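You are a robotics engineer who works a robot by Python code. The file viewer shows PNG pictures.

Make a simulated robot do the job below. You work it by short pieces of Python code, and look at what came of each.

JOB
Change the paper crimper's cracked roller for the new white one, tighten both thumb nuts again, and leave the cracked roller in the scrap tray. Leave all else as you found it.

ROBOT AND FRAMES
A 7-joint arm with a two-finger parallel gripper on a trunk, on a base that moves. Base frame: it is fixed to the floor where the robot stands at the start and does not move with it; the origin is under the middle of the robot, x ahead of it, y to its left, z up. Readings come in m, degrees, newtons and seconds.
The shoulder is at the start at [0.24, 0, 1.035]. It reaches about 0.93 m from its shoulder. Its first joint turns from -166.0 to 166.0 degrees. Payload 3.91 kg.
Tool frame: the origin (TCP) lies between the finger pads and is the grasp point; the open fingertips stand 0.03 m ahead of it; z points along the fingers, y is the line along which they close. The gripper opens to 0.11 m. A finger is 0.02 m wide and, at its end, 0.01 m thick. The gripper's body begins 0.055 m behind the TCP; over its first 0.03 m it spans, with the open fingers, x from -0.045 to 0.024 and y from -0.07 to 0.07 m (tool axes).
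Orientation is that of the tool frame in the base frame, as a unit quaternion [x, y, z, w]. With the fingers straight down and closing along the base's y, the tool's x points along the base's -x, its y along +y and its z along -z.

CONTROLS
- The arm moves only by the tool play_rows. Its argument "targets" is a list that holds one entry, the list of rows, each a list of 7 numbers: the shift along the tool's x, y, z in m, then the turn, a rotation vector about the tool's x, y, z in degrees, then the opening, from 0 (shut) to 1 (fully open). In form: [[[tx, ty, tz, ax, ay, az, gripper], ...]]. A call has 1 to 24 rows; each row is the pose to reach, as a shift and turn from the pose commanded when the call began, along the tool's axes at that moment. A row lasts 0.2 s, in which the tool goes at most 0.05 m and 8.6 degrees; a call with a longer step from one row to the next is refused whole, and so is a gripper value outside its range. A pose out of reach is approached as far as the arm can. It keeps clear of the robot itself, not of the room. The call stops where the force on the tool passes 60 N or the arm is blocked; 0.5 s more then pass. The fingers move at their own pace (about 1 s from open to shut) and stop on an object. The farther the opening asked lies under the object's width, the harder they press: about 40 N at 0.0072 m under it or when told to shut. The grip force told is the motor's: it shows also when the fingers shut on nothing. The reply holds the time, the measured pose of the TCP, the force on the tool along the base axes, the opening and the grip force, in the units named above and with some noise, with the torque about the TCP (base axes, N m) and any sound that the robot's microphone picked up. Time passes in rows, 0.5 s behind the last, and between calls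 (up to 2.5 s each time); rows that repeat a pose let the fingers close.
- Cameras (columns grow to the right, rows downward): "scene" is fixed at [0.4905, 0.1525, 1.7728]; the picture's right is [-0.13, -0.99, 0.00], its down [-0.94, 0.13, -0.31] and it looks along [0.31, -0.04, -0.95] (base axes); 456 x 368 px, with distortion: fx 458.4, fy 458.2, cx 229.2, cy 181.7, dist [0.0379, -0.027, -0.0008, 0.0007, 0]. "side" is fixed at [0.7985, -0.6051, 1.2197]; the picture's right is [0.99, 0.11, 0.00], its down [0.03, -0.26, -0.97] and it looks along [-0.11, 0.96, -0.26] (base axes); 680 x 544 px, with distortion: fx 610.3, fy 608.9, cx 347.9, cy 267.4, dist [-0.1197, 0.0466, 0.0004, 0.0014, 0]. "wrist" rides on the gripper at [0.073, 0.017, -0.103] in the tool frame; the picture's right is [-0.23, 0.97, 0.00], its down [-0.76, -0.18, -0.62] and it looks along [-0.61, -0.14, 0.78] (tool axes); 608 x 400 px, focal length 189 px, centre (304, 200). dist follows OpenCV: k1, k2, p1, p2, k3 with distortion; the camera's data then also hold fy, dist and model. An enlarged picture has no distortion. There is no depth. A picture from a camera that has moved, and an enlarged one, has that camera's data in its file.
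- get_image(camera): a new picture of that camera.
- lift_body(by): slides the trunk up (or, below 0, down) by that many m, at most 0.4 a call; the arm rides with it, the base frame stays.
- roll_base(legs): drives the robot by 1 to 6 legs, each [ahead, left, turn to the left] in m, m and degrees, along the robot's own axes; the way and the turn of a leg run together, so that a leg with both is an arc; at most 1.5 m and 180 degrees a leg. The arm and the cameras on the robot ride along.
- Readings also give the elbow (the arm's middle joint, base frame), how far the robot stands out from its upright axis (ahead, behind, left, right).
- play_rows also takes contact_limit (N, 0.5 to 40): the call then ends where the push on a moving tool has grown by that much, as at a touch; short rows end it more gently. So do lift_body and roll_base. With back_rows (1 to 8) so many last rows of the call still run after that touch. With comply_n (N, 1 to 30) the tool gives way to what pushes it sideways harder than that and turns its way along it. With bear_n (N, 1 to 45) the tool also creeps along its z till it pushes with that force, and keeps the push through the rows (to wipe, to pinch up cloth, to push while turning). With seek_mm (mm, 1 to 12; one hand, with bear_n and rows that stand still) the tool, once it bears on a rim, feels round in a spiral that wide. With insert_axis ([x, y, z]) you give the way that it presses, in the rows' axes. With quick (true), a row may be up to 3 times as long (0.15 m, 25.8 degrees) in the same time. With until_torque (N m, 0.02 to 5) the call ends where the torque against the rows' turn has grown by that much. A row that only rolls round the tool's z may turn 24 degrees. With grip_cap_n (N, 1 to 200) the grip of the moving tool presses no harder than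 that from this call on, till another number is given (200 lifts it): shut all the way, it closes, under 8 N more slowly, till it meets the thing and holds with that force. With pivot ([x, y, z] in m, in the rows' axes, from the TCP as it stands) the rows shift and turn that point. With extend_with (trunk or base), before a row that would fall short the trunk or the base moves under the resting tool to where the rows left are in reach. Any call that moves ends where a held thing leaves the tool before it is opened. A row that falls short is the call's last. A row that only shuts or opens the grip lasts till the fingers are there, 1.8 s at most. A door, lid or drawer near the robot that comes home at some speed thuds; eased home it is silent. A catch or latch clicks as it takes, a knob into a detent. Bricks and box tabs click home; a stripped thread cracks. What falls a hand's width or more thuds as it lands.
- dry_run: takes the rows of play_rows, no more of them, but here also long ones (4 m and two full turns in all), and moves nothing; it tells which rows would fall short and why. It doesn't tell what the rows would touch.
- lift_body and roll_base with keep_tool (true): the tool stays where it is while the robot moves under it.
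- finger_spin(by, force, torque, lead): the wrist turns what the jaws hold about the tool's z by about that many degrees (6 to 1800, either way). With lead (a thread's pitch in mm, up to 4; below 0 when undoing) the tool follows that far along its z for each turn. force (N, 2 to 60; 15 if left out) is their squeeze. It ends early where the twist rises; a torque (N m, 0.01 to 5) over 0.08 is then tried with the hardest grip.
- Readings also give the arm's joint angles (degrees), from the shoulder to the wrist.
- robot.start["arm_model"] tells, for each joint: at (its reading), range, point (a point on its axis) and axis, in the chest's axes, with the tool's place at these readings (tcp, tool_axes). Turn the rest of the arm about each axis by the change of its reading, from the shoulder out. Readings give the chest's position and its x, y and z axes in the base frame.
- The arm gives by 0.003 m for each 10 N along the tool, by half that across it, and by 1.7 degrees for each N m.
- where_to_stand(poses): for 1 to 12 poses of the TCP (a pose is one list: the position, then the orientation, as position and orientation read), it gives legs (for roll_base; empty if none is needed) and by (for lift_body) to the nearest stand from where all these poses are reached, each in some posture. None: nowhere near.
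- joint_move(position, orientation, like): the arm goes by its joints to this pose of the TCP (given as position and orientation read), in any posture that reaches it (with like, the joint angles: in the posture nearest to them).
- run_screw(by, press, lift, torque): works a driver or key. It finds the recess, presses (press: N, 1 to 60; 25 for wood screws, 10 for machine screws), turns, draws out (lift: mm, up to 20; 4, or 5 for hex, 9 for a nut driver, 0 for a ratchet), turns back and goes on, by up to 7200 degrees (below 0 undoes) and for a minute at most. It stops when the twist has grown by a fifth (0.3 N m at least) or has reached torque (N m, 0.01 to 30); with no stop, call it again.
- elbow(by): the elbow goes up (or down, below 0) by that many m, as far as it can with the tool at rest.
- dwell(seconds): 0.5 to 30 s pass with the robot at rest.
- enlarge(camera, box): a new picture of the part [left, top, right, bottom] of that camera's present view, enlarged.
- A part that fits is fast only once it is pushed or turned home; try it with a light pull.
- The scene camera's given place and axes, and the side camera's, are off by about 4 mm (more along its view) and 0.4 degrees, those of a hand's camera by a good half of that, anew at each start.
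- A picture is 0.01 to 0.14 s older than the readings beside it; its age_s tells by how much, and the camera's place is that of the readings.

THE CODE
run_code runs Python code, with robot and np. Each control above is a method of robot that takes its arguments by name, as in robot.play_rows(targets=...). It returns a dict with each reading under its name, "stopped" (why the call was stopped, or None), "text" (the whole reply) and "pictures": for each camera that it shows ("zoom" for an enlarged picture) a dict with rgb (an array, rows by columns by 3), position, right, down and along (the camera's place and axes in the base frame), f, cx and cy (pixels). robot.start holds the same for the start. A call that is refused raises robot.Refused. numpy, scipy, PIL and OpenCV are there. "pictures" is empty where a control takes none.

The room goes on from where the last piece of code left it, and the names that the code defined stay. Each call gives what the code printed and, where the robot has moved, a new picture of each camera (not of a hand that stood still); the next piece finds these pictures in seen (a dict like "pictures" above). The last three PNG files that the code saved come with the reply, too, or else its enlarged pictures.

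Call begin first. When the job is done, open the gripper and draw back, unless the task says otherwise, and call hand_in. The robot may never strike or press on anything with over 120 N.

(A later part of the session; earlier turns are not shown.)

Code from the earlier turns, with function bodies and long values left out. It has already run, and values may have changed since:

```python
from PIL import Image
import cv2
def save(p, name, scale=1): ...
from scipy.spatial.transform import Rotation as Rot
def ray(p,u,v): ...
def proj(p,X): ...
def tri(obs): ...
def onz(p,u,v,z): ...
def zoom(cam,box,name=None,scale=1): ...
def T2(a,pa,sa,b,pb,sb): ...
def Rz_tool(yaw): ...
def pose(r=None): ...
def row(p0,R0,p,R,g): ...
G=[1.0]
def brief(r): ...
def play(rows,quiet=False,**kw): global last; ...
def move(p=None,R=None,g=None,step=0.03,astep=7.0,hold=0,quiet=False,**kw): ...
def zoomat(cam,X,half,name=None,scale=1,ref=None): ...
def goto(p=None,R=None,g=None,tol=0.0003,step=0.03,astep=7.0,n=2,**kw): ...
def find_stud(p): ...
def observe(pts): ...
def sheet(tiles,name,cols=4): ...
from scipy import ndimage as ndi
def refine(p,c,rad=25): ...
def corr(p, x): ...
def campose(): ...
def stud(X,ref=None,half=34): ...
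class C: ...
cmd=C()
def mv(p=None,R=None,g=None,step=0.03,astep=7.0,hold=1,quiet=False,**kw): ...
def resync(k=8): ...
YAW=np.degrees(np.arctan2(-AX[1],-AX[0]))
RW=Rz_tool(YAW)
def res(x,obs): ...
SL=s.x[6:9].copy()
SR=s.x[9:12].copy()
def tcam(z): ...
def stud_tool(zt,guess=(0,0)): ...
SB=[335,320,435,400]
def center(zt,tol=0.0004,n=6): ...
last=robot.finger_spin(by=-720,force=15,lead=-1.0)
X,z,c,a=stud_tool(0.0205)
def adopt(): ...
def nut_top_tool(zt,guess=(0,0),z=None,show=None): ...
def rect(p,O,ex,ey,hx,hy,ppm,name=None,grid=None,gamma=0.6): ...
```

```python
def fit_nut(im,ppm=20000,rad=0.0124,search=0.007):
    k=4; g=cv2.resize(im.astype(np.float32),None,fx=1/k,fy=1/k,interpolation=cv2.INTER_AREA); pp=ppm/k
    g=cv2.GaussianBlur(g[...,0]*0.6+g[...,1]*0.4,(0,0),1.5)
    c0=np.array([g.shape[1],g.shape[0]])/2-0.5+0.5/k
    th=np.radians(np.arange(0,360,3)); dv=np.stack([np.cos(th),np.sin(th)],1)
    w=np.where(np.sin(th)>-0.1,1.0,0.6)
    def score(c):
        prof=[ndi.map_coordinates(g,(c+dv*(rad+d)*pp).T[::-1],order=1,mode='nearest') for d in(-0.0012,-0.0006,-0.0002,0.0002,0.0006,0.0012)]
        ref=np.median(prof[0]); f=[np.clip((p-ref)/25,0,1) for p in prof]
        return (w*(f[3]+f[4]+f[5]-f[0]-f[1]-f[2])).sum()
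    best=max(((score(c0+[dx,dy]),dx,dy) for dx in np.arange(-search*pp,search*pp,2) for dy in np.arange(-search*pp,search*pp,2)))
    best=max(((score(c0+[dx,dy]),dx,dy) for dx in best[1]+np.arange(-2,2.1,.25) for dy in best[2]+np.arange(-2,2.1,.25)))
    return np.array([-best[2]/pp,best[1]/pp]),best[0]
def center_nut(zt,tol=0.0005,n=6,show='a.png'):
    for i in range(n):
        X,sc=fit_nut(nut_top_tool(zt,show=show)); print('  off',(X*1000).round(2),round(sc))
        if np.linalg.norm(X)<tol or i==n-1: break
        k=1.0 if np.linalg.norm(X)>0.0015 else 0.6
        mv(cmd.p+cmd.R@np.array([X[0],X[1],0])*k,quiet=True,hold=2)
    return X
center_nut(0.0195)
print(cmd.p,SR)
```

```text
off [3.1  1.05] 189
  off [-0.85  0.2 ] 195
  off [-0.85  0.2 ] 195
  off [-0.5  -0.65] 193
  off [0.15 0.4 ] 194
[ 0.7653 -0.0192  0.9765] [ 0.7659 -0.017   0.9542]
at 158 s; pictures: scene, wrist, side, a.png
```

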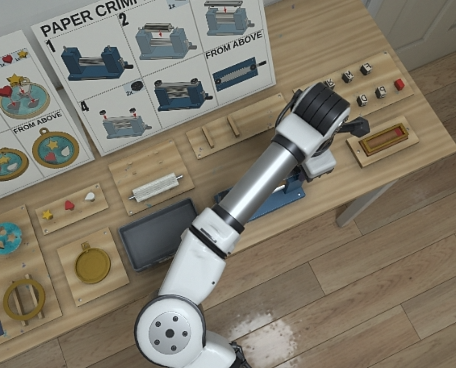

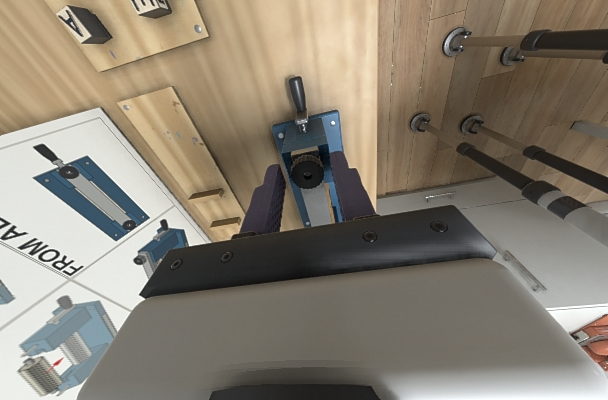

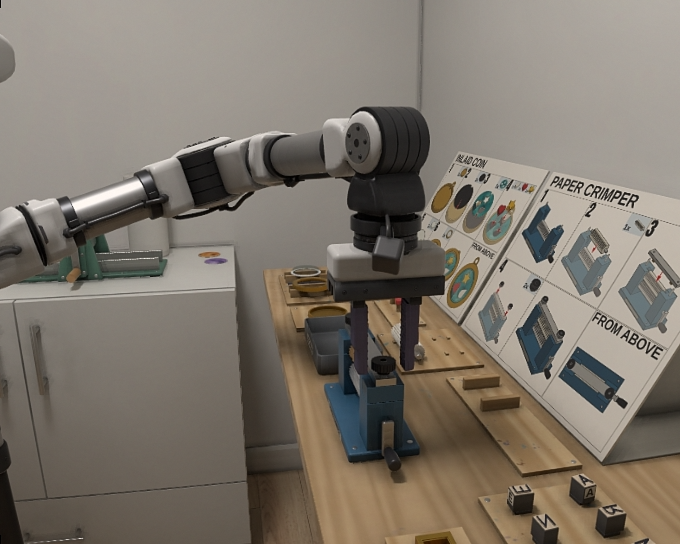

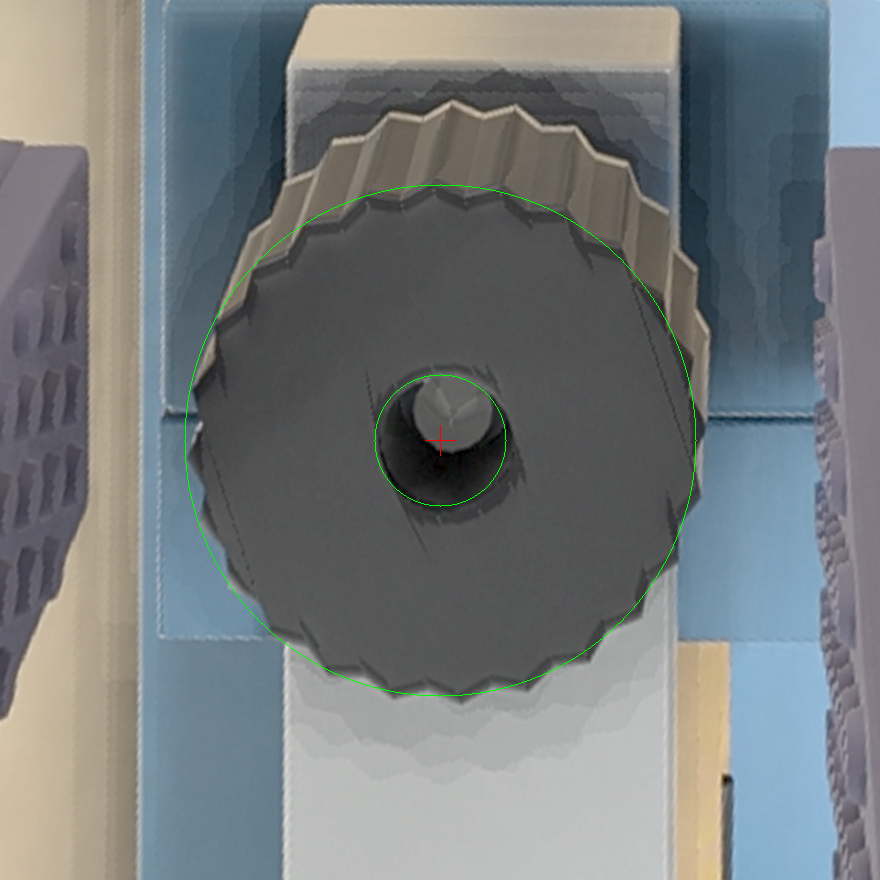

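```python
cmd.p[:2]=SR[:2]
last=robot.finger_spin(by=-1800,force=15,lead=-1.0); print(last['text'])
zs=zoom('side',SB,'b.png',1.5)
print(fit_nut(nut_top_tool(0.0195,show='a.png')))
```

```text
clock: 207.3
position: [0.7656, -0.0162, 0.9851]
orientation: [0.588, 0.809, -0.002, 0.0]
force: [-0.6, 0.4, 0.8]
wrist_torque: [-0.02, 0.01, 0.03]
gripper_width: 0.0251
grasp_force: 12.0
joint angles: [-47.1, 116.7, 92.3, 92.6, 63.3, 86.8, -152.1]
elbow: [0.4858, 0.2123, 1.1942]
trunk travel left (down, up): [-0.547, 0.135]
robot x, y, heading: [-0.0019, -0.0046, 0.2]
stands out: [0.826, 0.34, 0.34, 0.34]
chest position: [0.1404, 0.0001, 1.0332]
chest axes: [[1.0, 0.0, 0.0], [0.0, 1.0, 0.0], [0.0, 0.0, 1.0]]
fingers rolled: -720.0
strokes: 5
stopped: it has come off its thread and is still held
(array([ 0.0006, -0.0002]), np.float64(183.8398653447628))
at 207 s; pictures: scene, wrist, side, b.png, a.png
```

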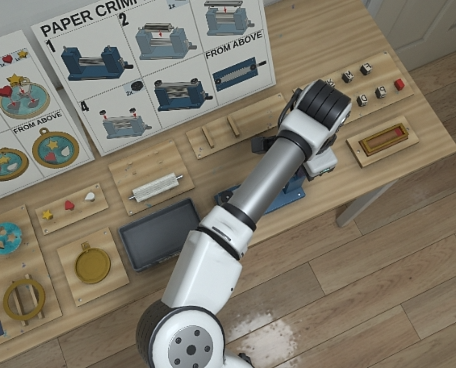

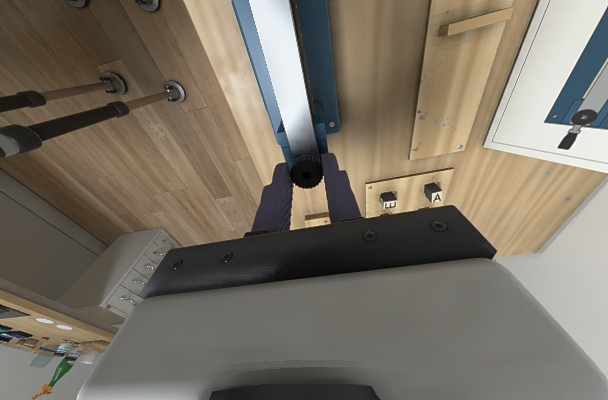

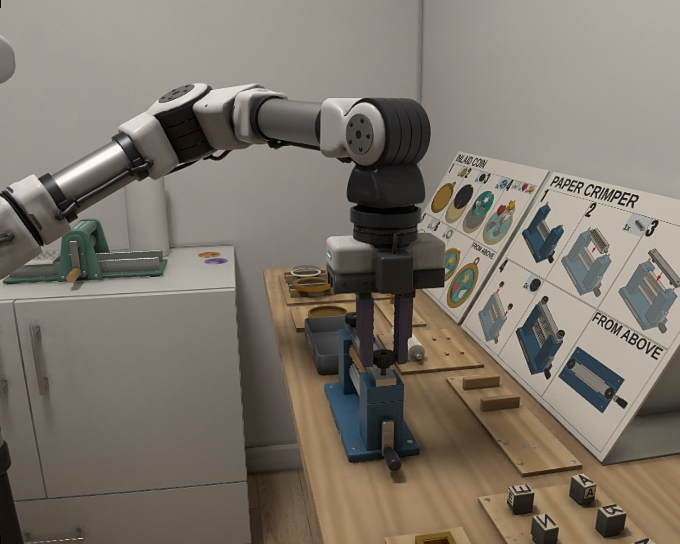

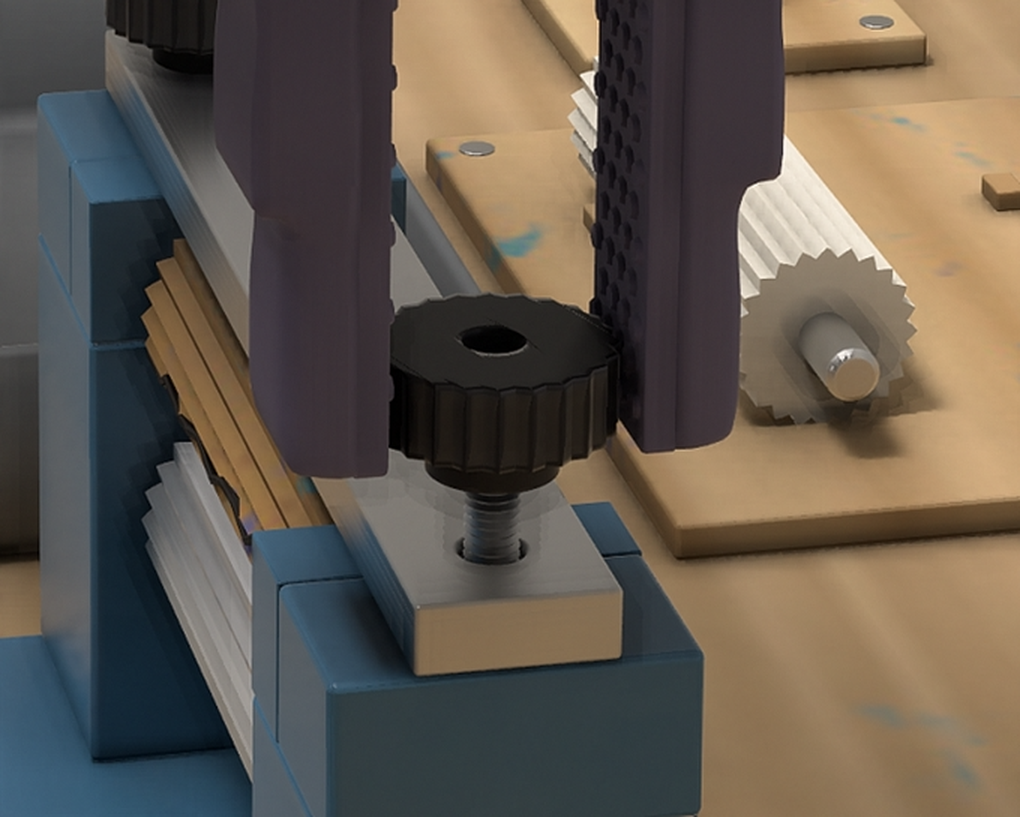

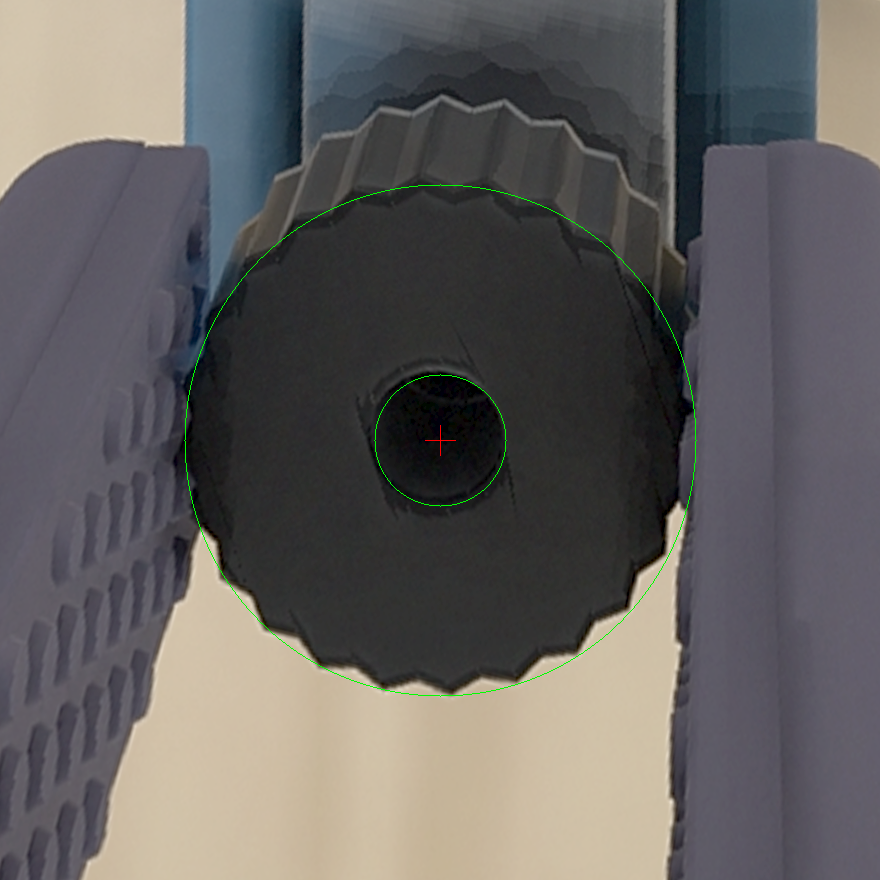

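```python
cmd.p=np.array([SR[0],SR[1],0.9845]); cmd.R=pose()[1]; cmd.errs=[]
r=mv(cmd.p+[0,0,0.015],g=0.0,step=0.003,grip_cap_n=15)
zoom('side',[335,300,435,380],'a.png',1.5)
r=mv(cmd.p+[0,0,0.03],step=0.01)
r=mv(R=Rz_tool(YAW+90)); r=mv(R=RW)
AX=(SL-SR); AX[2]=0; AX/=np.linalg.norm(AX); NX=np.array([AX[1],-AX[0],0]); YAW=np.degrees(np.arctan2(-AX[1],-AX[0])); MID=(SL+SR)/2; RW=Rz_tool(YAW); print(YAW)
RC=np.array([0.896,0.116,0.0])
PN1=RC-0.146*AX-0.004*NX; PN2=RC-0.112*AX-0.004*NX
r=mv([PN1[0],PN1[1],1.03],RW,step=0.02)
r=mv([PN1[0],PN1[1],0.915],RW,step=0.02)
print(last['text'])
zoom('wrist',[200,60,410,200],'b.png',1.5)
zoom('side',[470,390,620,510],'c.png',1.5)
```

```text
t 208.8 pos [ 0.7655 -0.0171  0.9993] yaw 107.98 z [ 0.0004 -0.0028 -1.    ] F [0.0, -0.1, -0.3] T [-0.01, -0.01, -0.02] w 0.0251 gf 12.0 stop None 
   read-cmd mm [-0.4 -0.1 -0.2] deg [ 0.03 -0.16  0.  ]
t 209.8 pos [ 0.767  -0.0177  1.0278] yaw 107.98 z [ 0.0004 -0.0028 -1.    ] F [-0.1, 0.2, 0.1] T [0.0, -0.03, 0.05] w 0.0251 gf 12.2 stop None 
   read-cmd mm [ 1.1 -0.7 -1.7] deg [ 0.03 -0.16  0.  ]
t 212.9 pos [ 0.7645 -0.0169  1.029 ] yaw 17.83 z [ 0.0003 -0.002  -1.    ] F [0.0, -0.3, 0.0] T [0.02, 0.02, -0.01] w 0.0251 gf 12.1 stop None 
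   read-cmd mm [-1.4  0.1 -0.5] deg [-0.11 -0.02  0.11]
t 215.9 pos [ 0.7648 -0.0175  1.0288] yaw -72.43 z [ 0.0004 -0.0028 -1.    ] F [0.6, -0.3, -0.3] T [0.01, 0.0, -0.01] w 0.0251 gf 11.5 stop None 
   read-cmd mm [-1.1 -0.5 -0.7] deg [-0.16 -0.02 -0.15]
-72.51461048377978
t 218.5 pos [ 0.9343 -0.0271  1.0286] yaw -72.75 z [ 0.0052  0.0036 -1.    ] F [-0.6, -0.1, -0.3] T [0.01, 0.02, -0.02] w 0.0251 gf 12.0 stop None 
   read-cmd mm [-1.8 -2.6 -1.4] deg [ 0.21 -0.3  -0.24]
t 220.2 pos [ 0.936  -0.0258  0.9135] yaw -72.75 z [ 0.0068  0.0025 -1.    ] F [0.5, 0.5, -1.0] T [-0.02, 0.01, 0.02] w 0.0251 gf 12.1 stop None 
   read-cmd mm [-0.1 -1.3 -1.5] deg [ 0.14 -0.39 -0.24]
clock: 220.2
position: [0.936, -0.0258, 0.9135]
orientation: [0.805, -0.593, 0.002, -0.003]
force: [0.5, 0.5, -1.0]
wrist_torque: [-0.02, 0.01, 0.02]
gripper_width: 0.0251
grasp_force: 12.1
joint angles: [-17.7, 97.8, 90.9, 39.4, 84.6, 95.3, 50.9]
elbow: [0.5916, 0.0737, 1.0801]
joints allow a turn about the tool's z of: [120.0, -220.0]
trunk travel left (down, up): [-0.547, 0.135]
robot x, y, heading: [-0.0019, -0.0046, 0.2]
stands out: [0.997, 0.34, 0.34, 0.34]
chest position: [0.1395, 0.0002, 1.0323]
chest axes: [[1.0, 0.0, 0.0001], [0.0, 1.0, 0.0], [-0.0001, 0.0, 1.0]]
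at 220 s; pictures: scene, wrist, side, a.png, b.png, c.png
```

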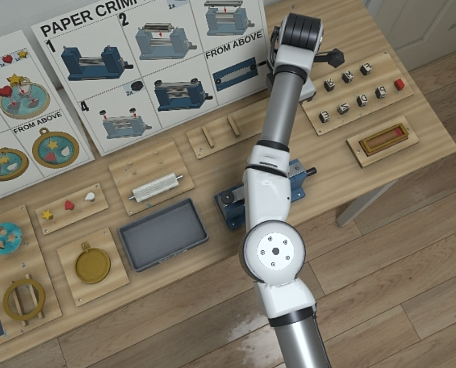

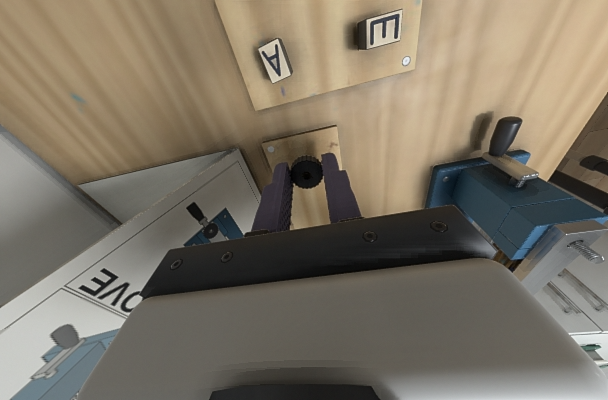

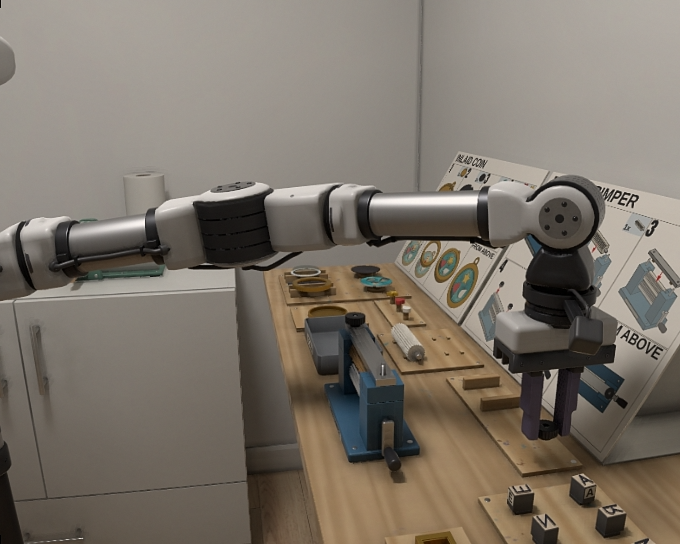

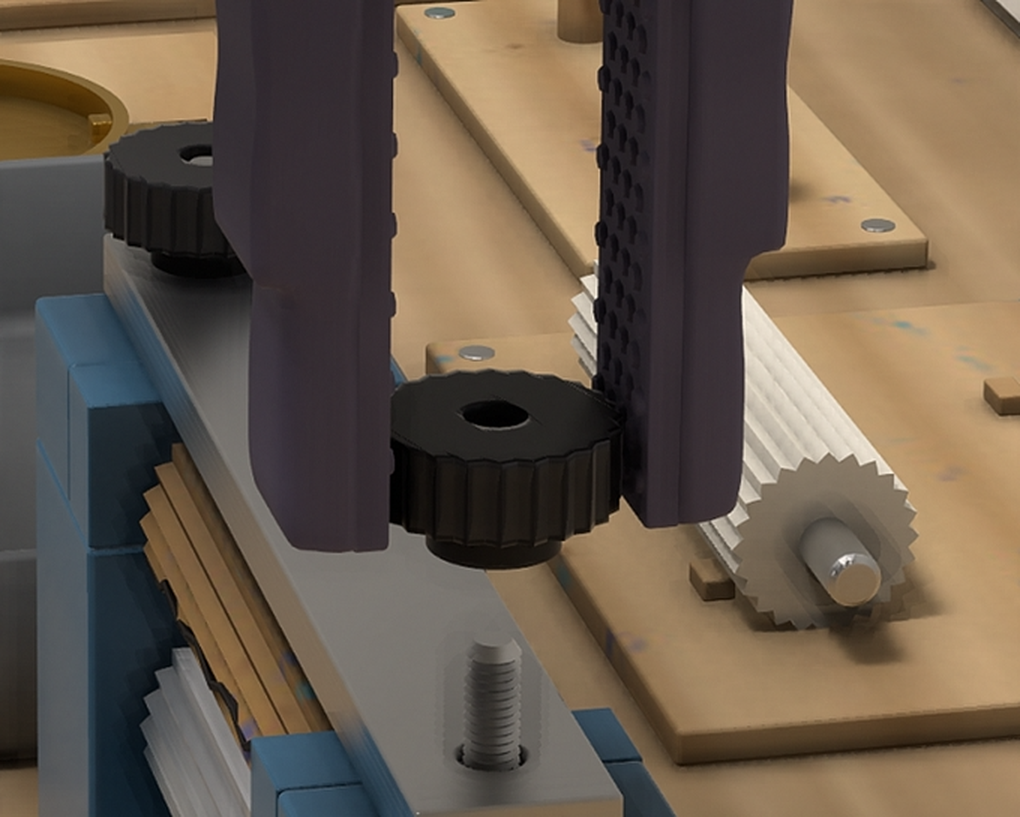

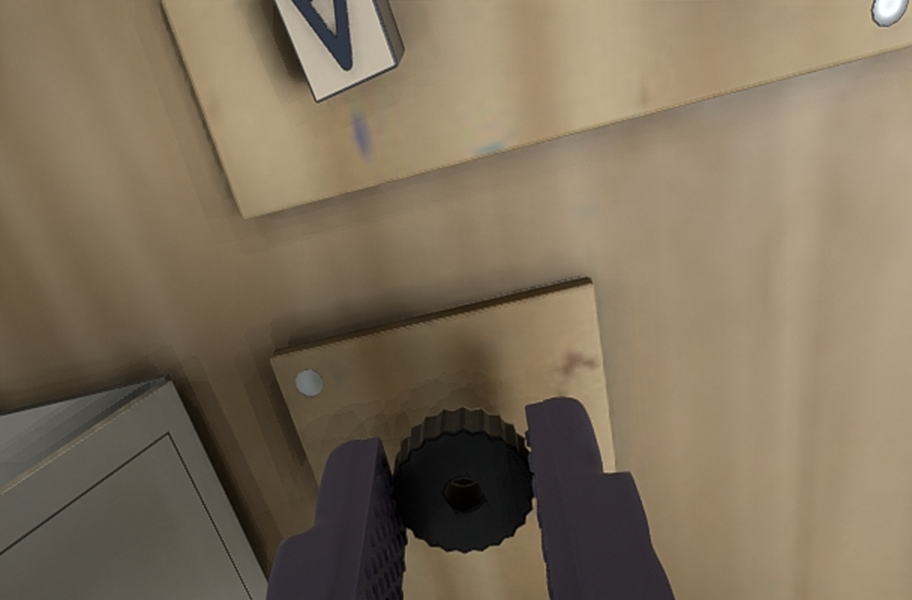

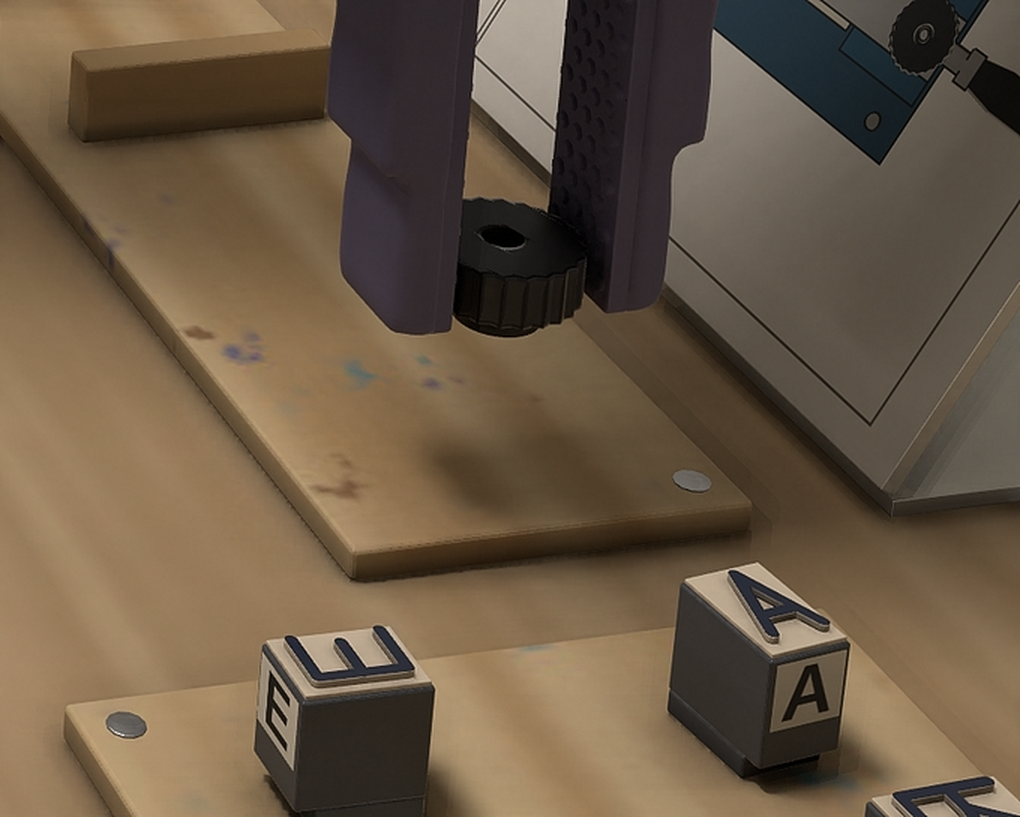

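```python
resync(2)
mv([PN1[0],PN1[1],0.895],RW,step=0.01)
def touch(dz,step=0.001,lim=2.5,**kw):
    p0=cmd.p.copy(); R0=cmd.R.copy()
    r=mv(p0+[0,0,dz],step=step,hold=0,contact_limit=lim,**kw)
    if r['stopped']:
        cmd.p=np.array([p0[0],p0[1],r['position'][2]]); cmd.R=R0
    return r
r=touch(-0.018)
last=robot.dwell(seconds=0.5); brief(last)
zoom('side',[490,400,610,496],'a.png',1.5)
```

```text
resync [-0.9  -1.99 -1.45] [ 0.18 -0.34 -0.24]
t 220.9 pos [ 0.9371 -0.0209  0.8947] yaw -72.18 z [-0.0048  0.0035 -1.    ] F [0.3, -0.2, -0.4] T [0.0, 0.01, 0.02] w 0.0251 gf 11.5 stop None 
   read-cmd mm [ 1.   3.6 -0.3] deg [0.2  0.28 0.33]
t 224.0 pos [ 0.9355 -0.0236  0.885 ] yaw -72.18 z [-0.0048  0.0035 -1.    ] F [0.9, -0.4, -0.4] T [0.01, 0.0, -0.01] w 0.0251 gf 11.8 stop stopped in row 13: the force on the tool changed by as much as was asked; the commanded pose now lies on the row's line, as far along as the tool got 
t 224.5 pos [ 0.9355 -0.0237  0.885 ] yaw -72.18 z [-0.0048  0.0035 -1.    ] F [0.5, 0.0, 0.4] T [-0.01, 0.02, 0.04] w 0.0251 gf 12.1 stop None
at 225 s; pictures: scene, wrist, side, a.png
```

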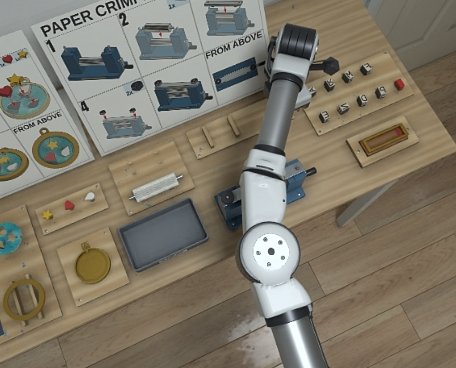

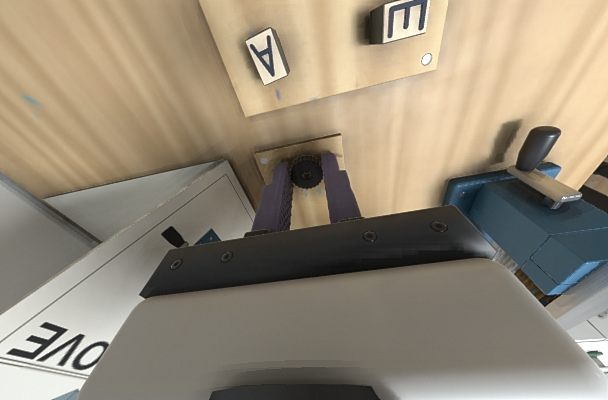

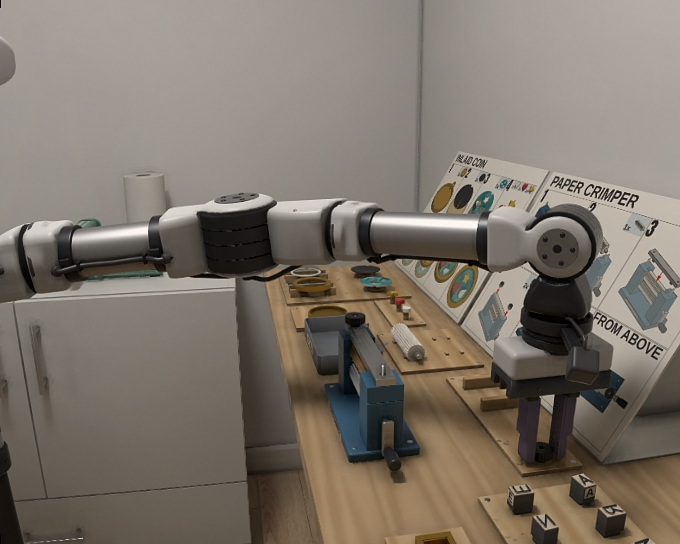

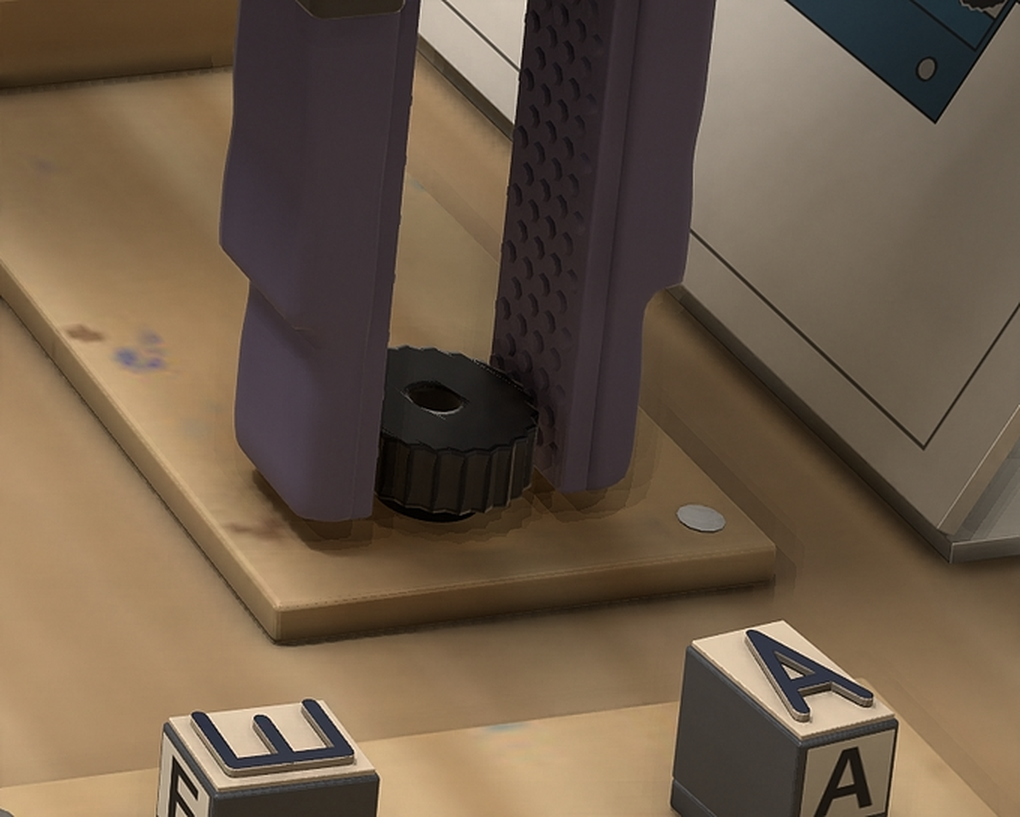

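```python
mv(g=0.33,hold=4)
ZN=0.885
mv(cmd.p+[0,0,0.03],step=0.01)
zoom('side',[490,400,610,496],'c.png',1.5)
mv([PN1[0],PN1[1],1.03],RW)
mv([SL[0],SL[1],1.03],RW)
mv([SL[0],SL[1],1.0],RW,step=0.01)
resync(5)
mv([SL[0],SL[1],0.990],RW,step=0.01)
print(stud_tool(0.036)[0]*1000)
r=mv([SL[0],SL[1],0.9745],RW,step=0.005,hold=2,contact_limit=5)
center_nut(0.0195)
SBL=[306,280,406,360]
zoom('side',SBL,'b.png',1.5)
```

```text
t 225.9 pos [ 0.9355 -0.0238  0.8851] yaw -72.43 z [-0.0068 -0.0025 -1.    ] F [0.4, 0.9, 0.3] T [0.03, 0.01, -0.01] w 0.0364 gf 0.0 stop None 
   read-cmd mm [-0.6  0.7  0.1] deg [-0.14  0.39  0.08]
t 227.0 pos [ 0.9367 -0.0229  0.9148] yaw -72.43 z [-0.0068 -0.0025 -1.    ] F [0.6, -0.3, 0.7] T [0.01, 0.02, 0.01] w 0.0364 gf 0.1 stop None 
   read-cmd mm [ 0.6  1.6 -0.2] deg [-0.14  0.39  0.08]
t 228.3 pos [ 0.9349 -0.0236  1.0242] yaw -72.34 z [-0.0052 -0.0037 -1.    ] F [1.4, 0.2, 1.1] T [-0.02, -0.01, -0.02] w 0.0364 gf 0.1 stop None 
   read-cmd mm [-1.2  0.9 -5.8] deg [-0.21  0.3   0.17]
t 231.1 pos [0.7211 0.1252 1.0259] yaw -72.43 z [-0.0068 -0.0025 -1.    ] F [-0.4, 1.5, -0.8] T [-0.01, 0.0, -0.01] w 0.0364 gf 0.0 stop None 
   read-cmd mm [-0.2  0.5 -4.1] deg [-0.14  0.39  0.08]
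t 232.1 pos [0.7222 0.1272 0.9941] yaw -72.43 z [-0.0068 -0.0025 -1.    ] F [-0.7, -0.8, 0.5] T [0.02, -0.02, 0.0] w 0.0364 gf 0.2 stop None 
   read-cmd mm [ 0.9  2.5 -5.9] deg [-0.14  0.39  0.08]
resync [-0.08  1.23 -3.18] [-0.16  0.37  0.1 ]
t 232.7 pos [0.722  0.1257 0.9889] yaw -72.34 z [ 0.0032 -0.0024 -1.    ] F [-0.2, -1.1, -0.4] T [0.02, -0.01, 0.0] w 0.0364 gf 0.0 stop None 
   read-cmd mm [ 0.7  1.  -1.1] deg [-0.14 -0.18  0.17]
[ 0.4548  0.2432 36.    ]
t 234.0 pos [0.72   0.1251 0.9732] yaw -72.34 z [ 0.0032 -0.0024 -1.    ] F [0.4, 0.8, 0.1] T [-0.02, 0.0, 0.03] w 0.0364 gf 0.0 stop None 
   read-cmd mm [-1.3  0.4 -1.3] deg [-0.14 -0.18  0.17]
  off [-1.05 -0.95] 141
  off [-0.9  -0.65] 140
  off [ 0.8  -0.15] 141
  off [ 0.75 -0.2 ] 141
  off [-0.05 -0.35] 139
at 237 s; pictures: scene, wrist, side, c.png, a.png, b.png
```

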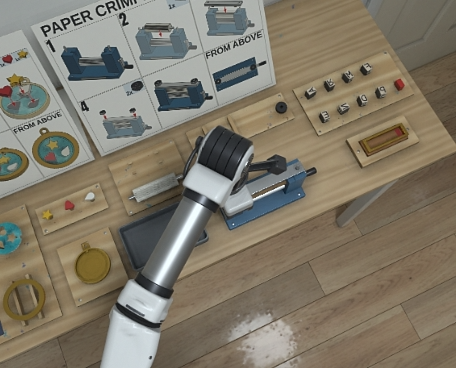

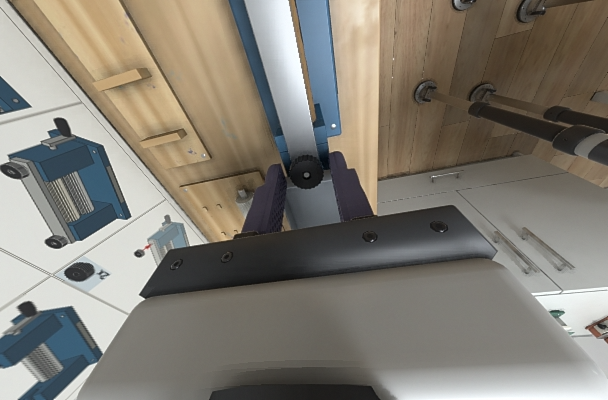

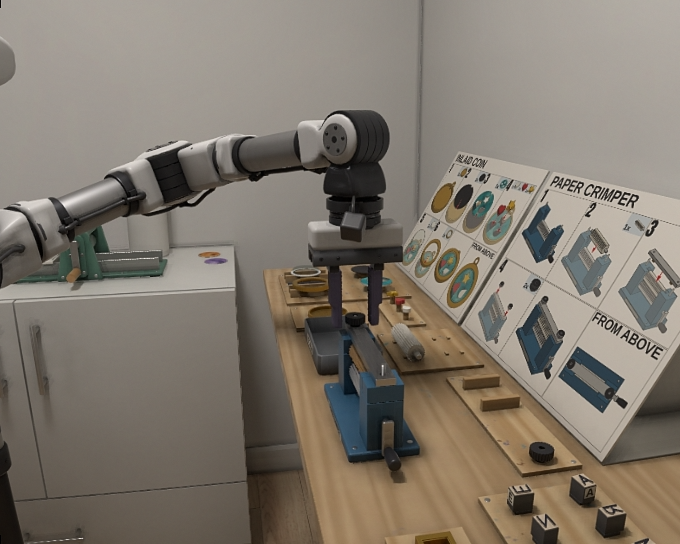

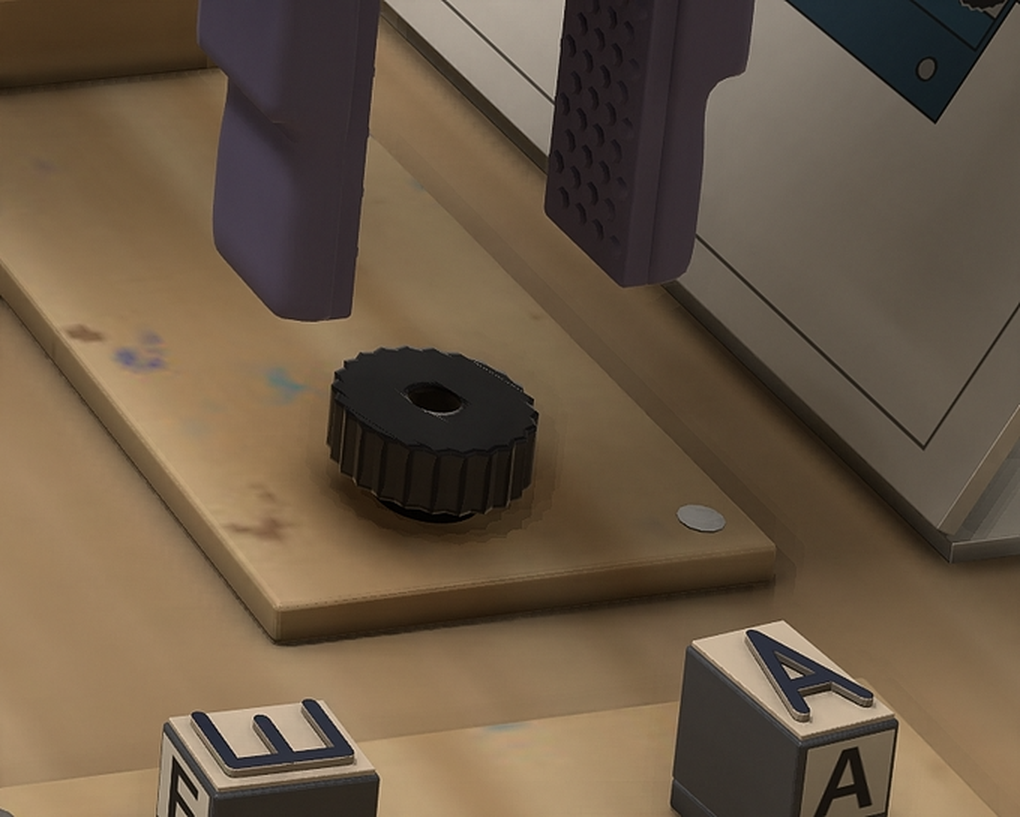

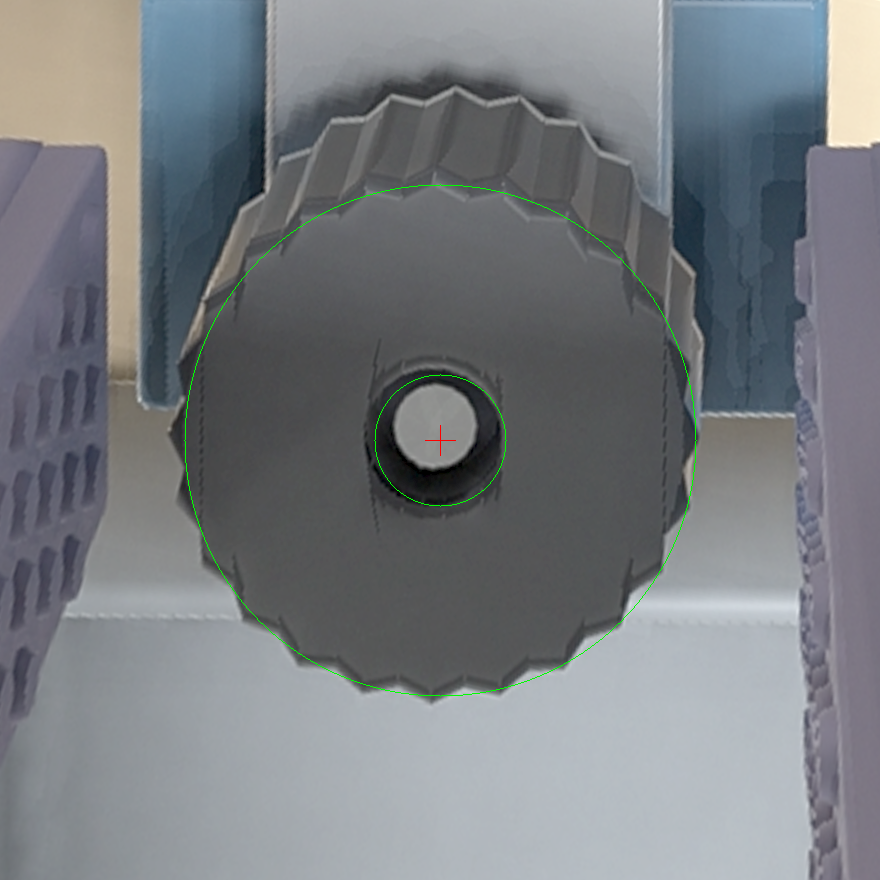

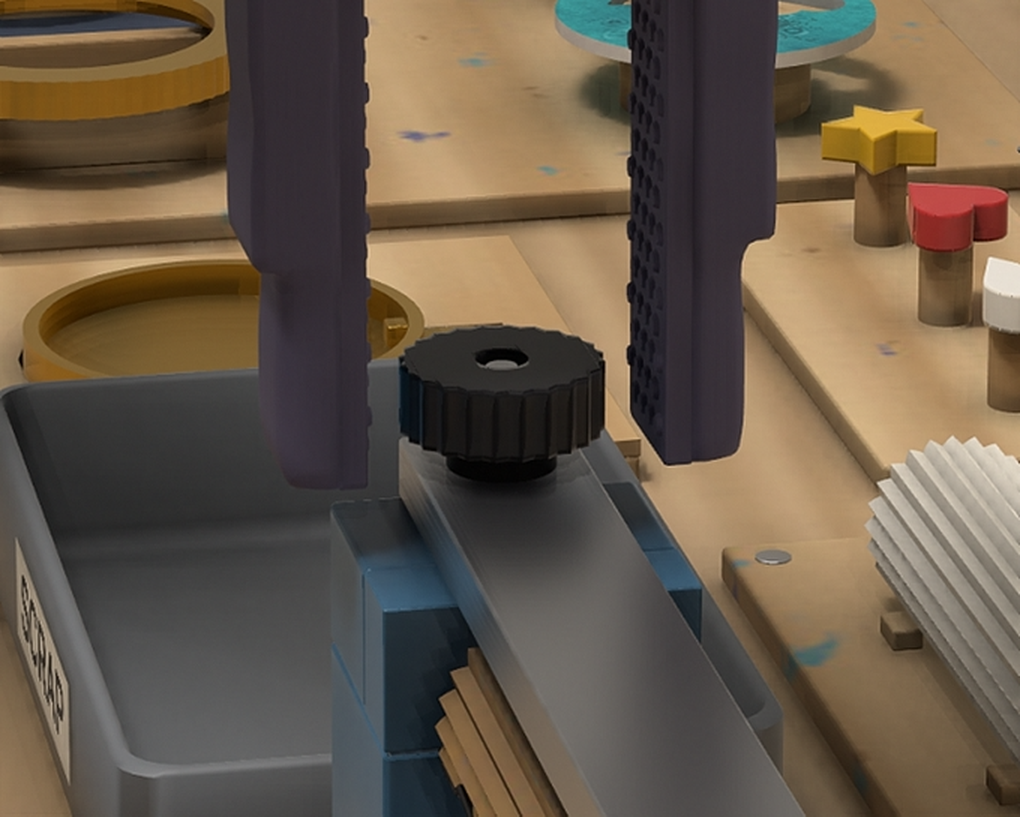

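```python
cmd.p[2]=0.9725; cmd.errs=[]
mv(cmd.p+[0,0,0.002],hold=2)
center_nut(0.0195)
cmd.p[:2]=SL[:2]
zoom('side',SBL,'c.png',1.5)
last=robot.finger_spin(by=-1800,force=15,lead=-1.0); print(last['text'])
zoom('side',SBL,'b.png',1.5)
print(fit_nut(nut_top_tool(0.0195,show='a.png')))
```

```text
t 237.6 pos [0.7196 0.1257 0.9744] yaw -72.34 z [ 0.0032 -0.0024 -1.    ] F [-0.5, -0.4, 0.2] T [-0.01, 0.02, 0.02] w 0.0364 gf 0.1 stop None 
   read-cmd mm [-2.8  0.4 -0.1] deg [-0.14 -0.18  0.17]
  off [1.45 0.  ] 149
  off [ 0.4  -0.55] 151
  off [0.15 0.45] 153
clock: 302.5
position: [0.721, 0.123, 0.9772]
orientation: [0.518, 0.855, 0.0, -0.003]
force: [0.2, 0.3, -0.1]
mean force: [0.31, -0.11, 0.06]
wrist_torque: [-0.01, -0.04, 0.0]
gripper_width: 0.0382
grasp_force: 0.1
joint angles: [-67.0, 114.2, 87.6, 98.9, 65.6, 88.9, -149.8]
elbow: [0.4005, 0.2868, 1.1766]
trunk travel left (down, up): [-0.542, 0.14]
robot x, y, heading: [-0.0019, -0.0046, 0.2]
stands out: [0.783, 0.34, 0.365, 0.34]
chest position: [0.1402, -0.0004, 1.0281]
chest axes: [[1.0, 0.0, 0.0], [0.0, 1.0, 0.0], [0.0, 0.0, 1.0]]
fingers rolled: -911.0
strokes: 6
(array([ 0.0006, -0.0002]), np.float64(203.5950746834278))
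at 303 s; pictures: scene, wrist, side, c.png, b.png, a.png
```

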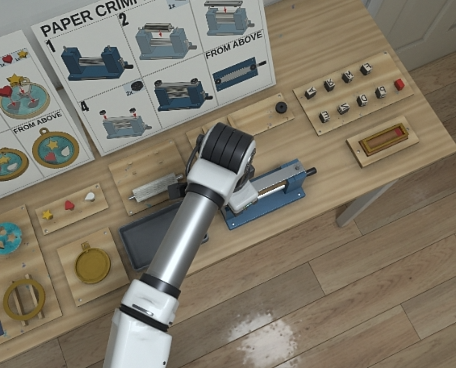

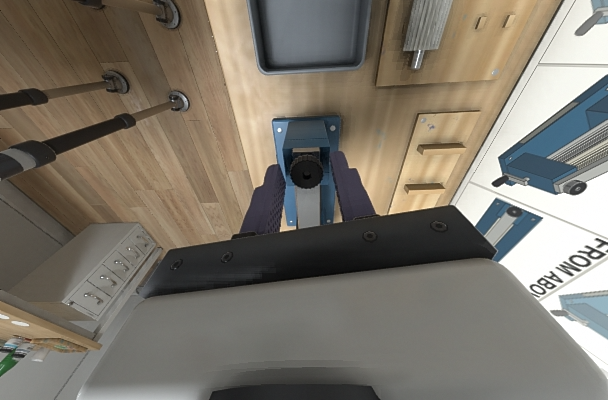

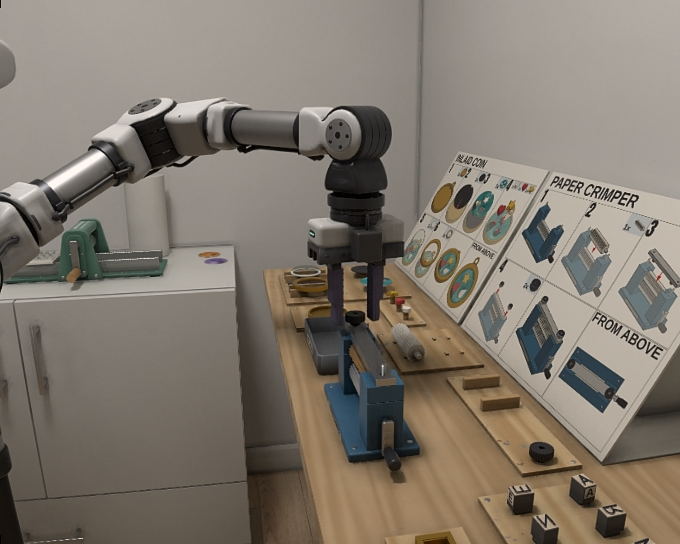

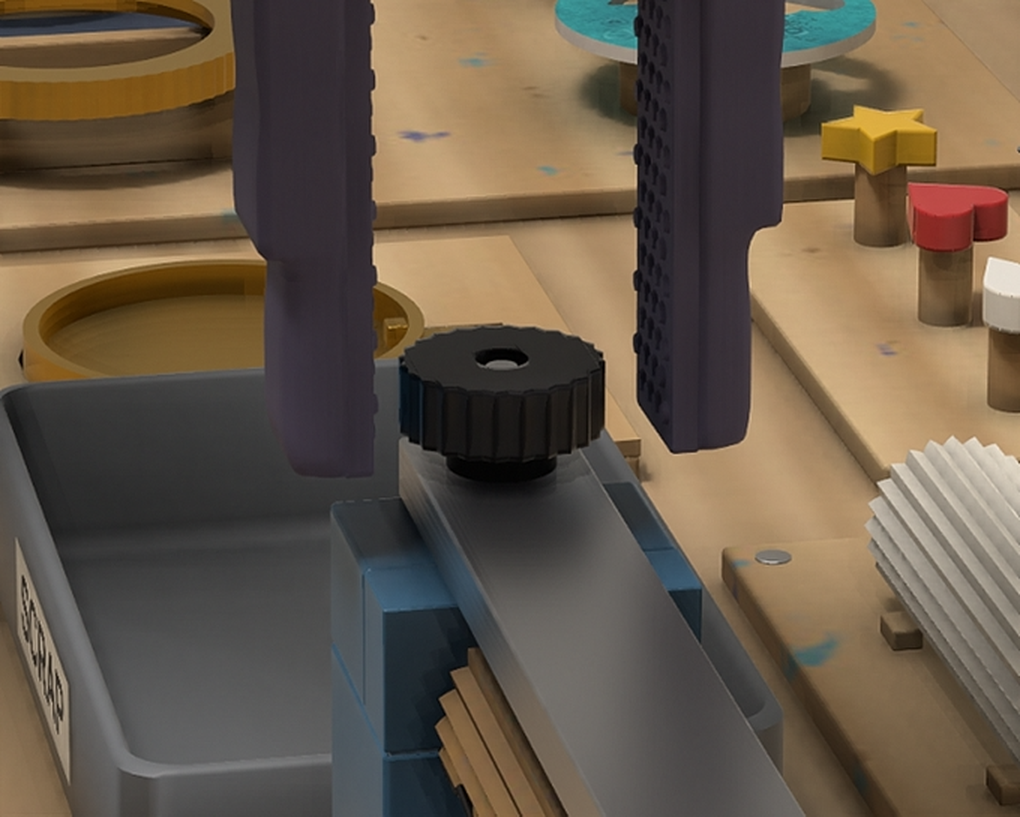

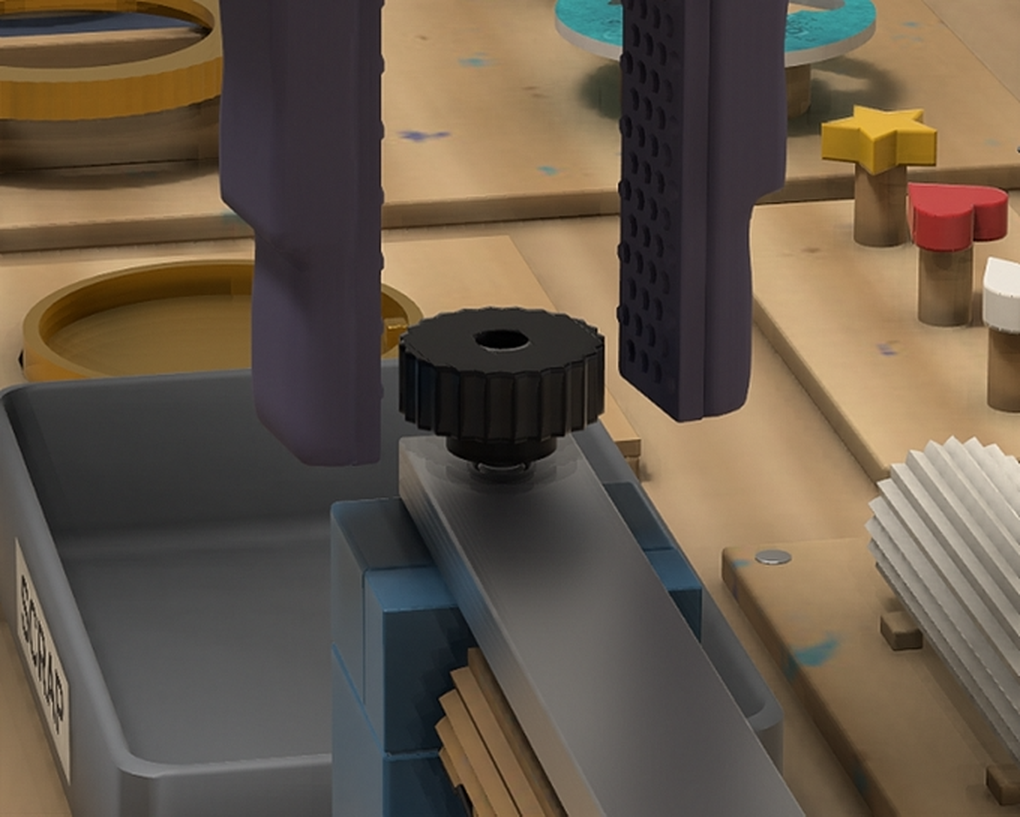

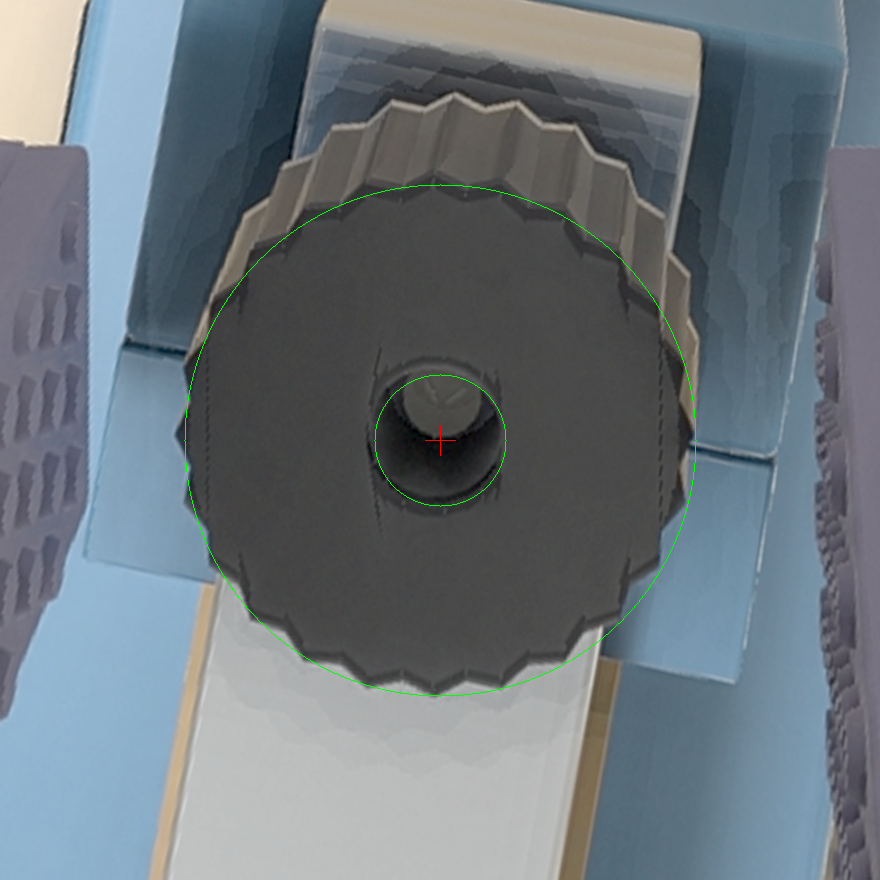

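```python
last=robot.finger_spin(by=-900,force=15,lead=-1.0); print(last['text'])
zoom('side',SBL,'b.png',1.5)
print(fit_nut(nut_top_tool(0.0195,show='a.png')))
```

```text
clock: 349.8
position: [0.7209, 0.125, 0.9834]
orientation: [0.513, 0.858, -0.001, 0.001]
force: [0.4, 0.2, 0.4]
wrist_torque: [-0.02, 0.01, 0.0]
gripper_width: 0.0241
grasp_force: 11.6
joint angles: [-66.1, 104.2, 79.3, 99.1, 74.0, 98.0, -153.6]
elbow: [0.4124, 0.3027, 1.13]
trunk travel left (down, up): [-0.549, 0.133]
robot x, y, heading: [-0.0019, -0.0046, 0.2]
stands out: [0.782, 0.34, 0.375, 0.34]
chest position: [0.1397, -0.0008, 1.0346]
chest axes: [[1.0, 0.0, 0.0], [0.0, 1.0, 0.0], [0.0, 0.0, 1.0]]
fingers rolled: -540.0
strokes: 4
stopped: it has come off its thread and is still held
(array([ 0.0004, -0.0004]), np.float64(164.87552861198782))
at 350 s; pictures: scene, wrist, side, b.png, a.png
```

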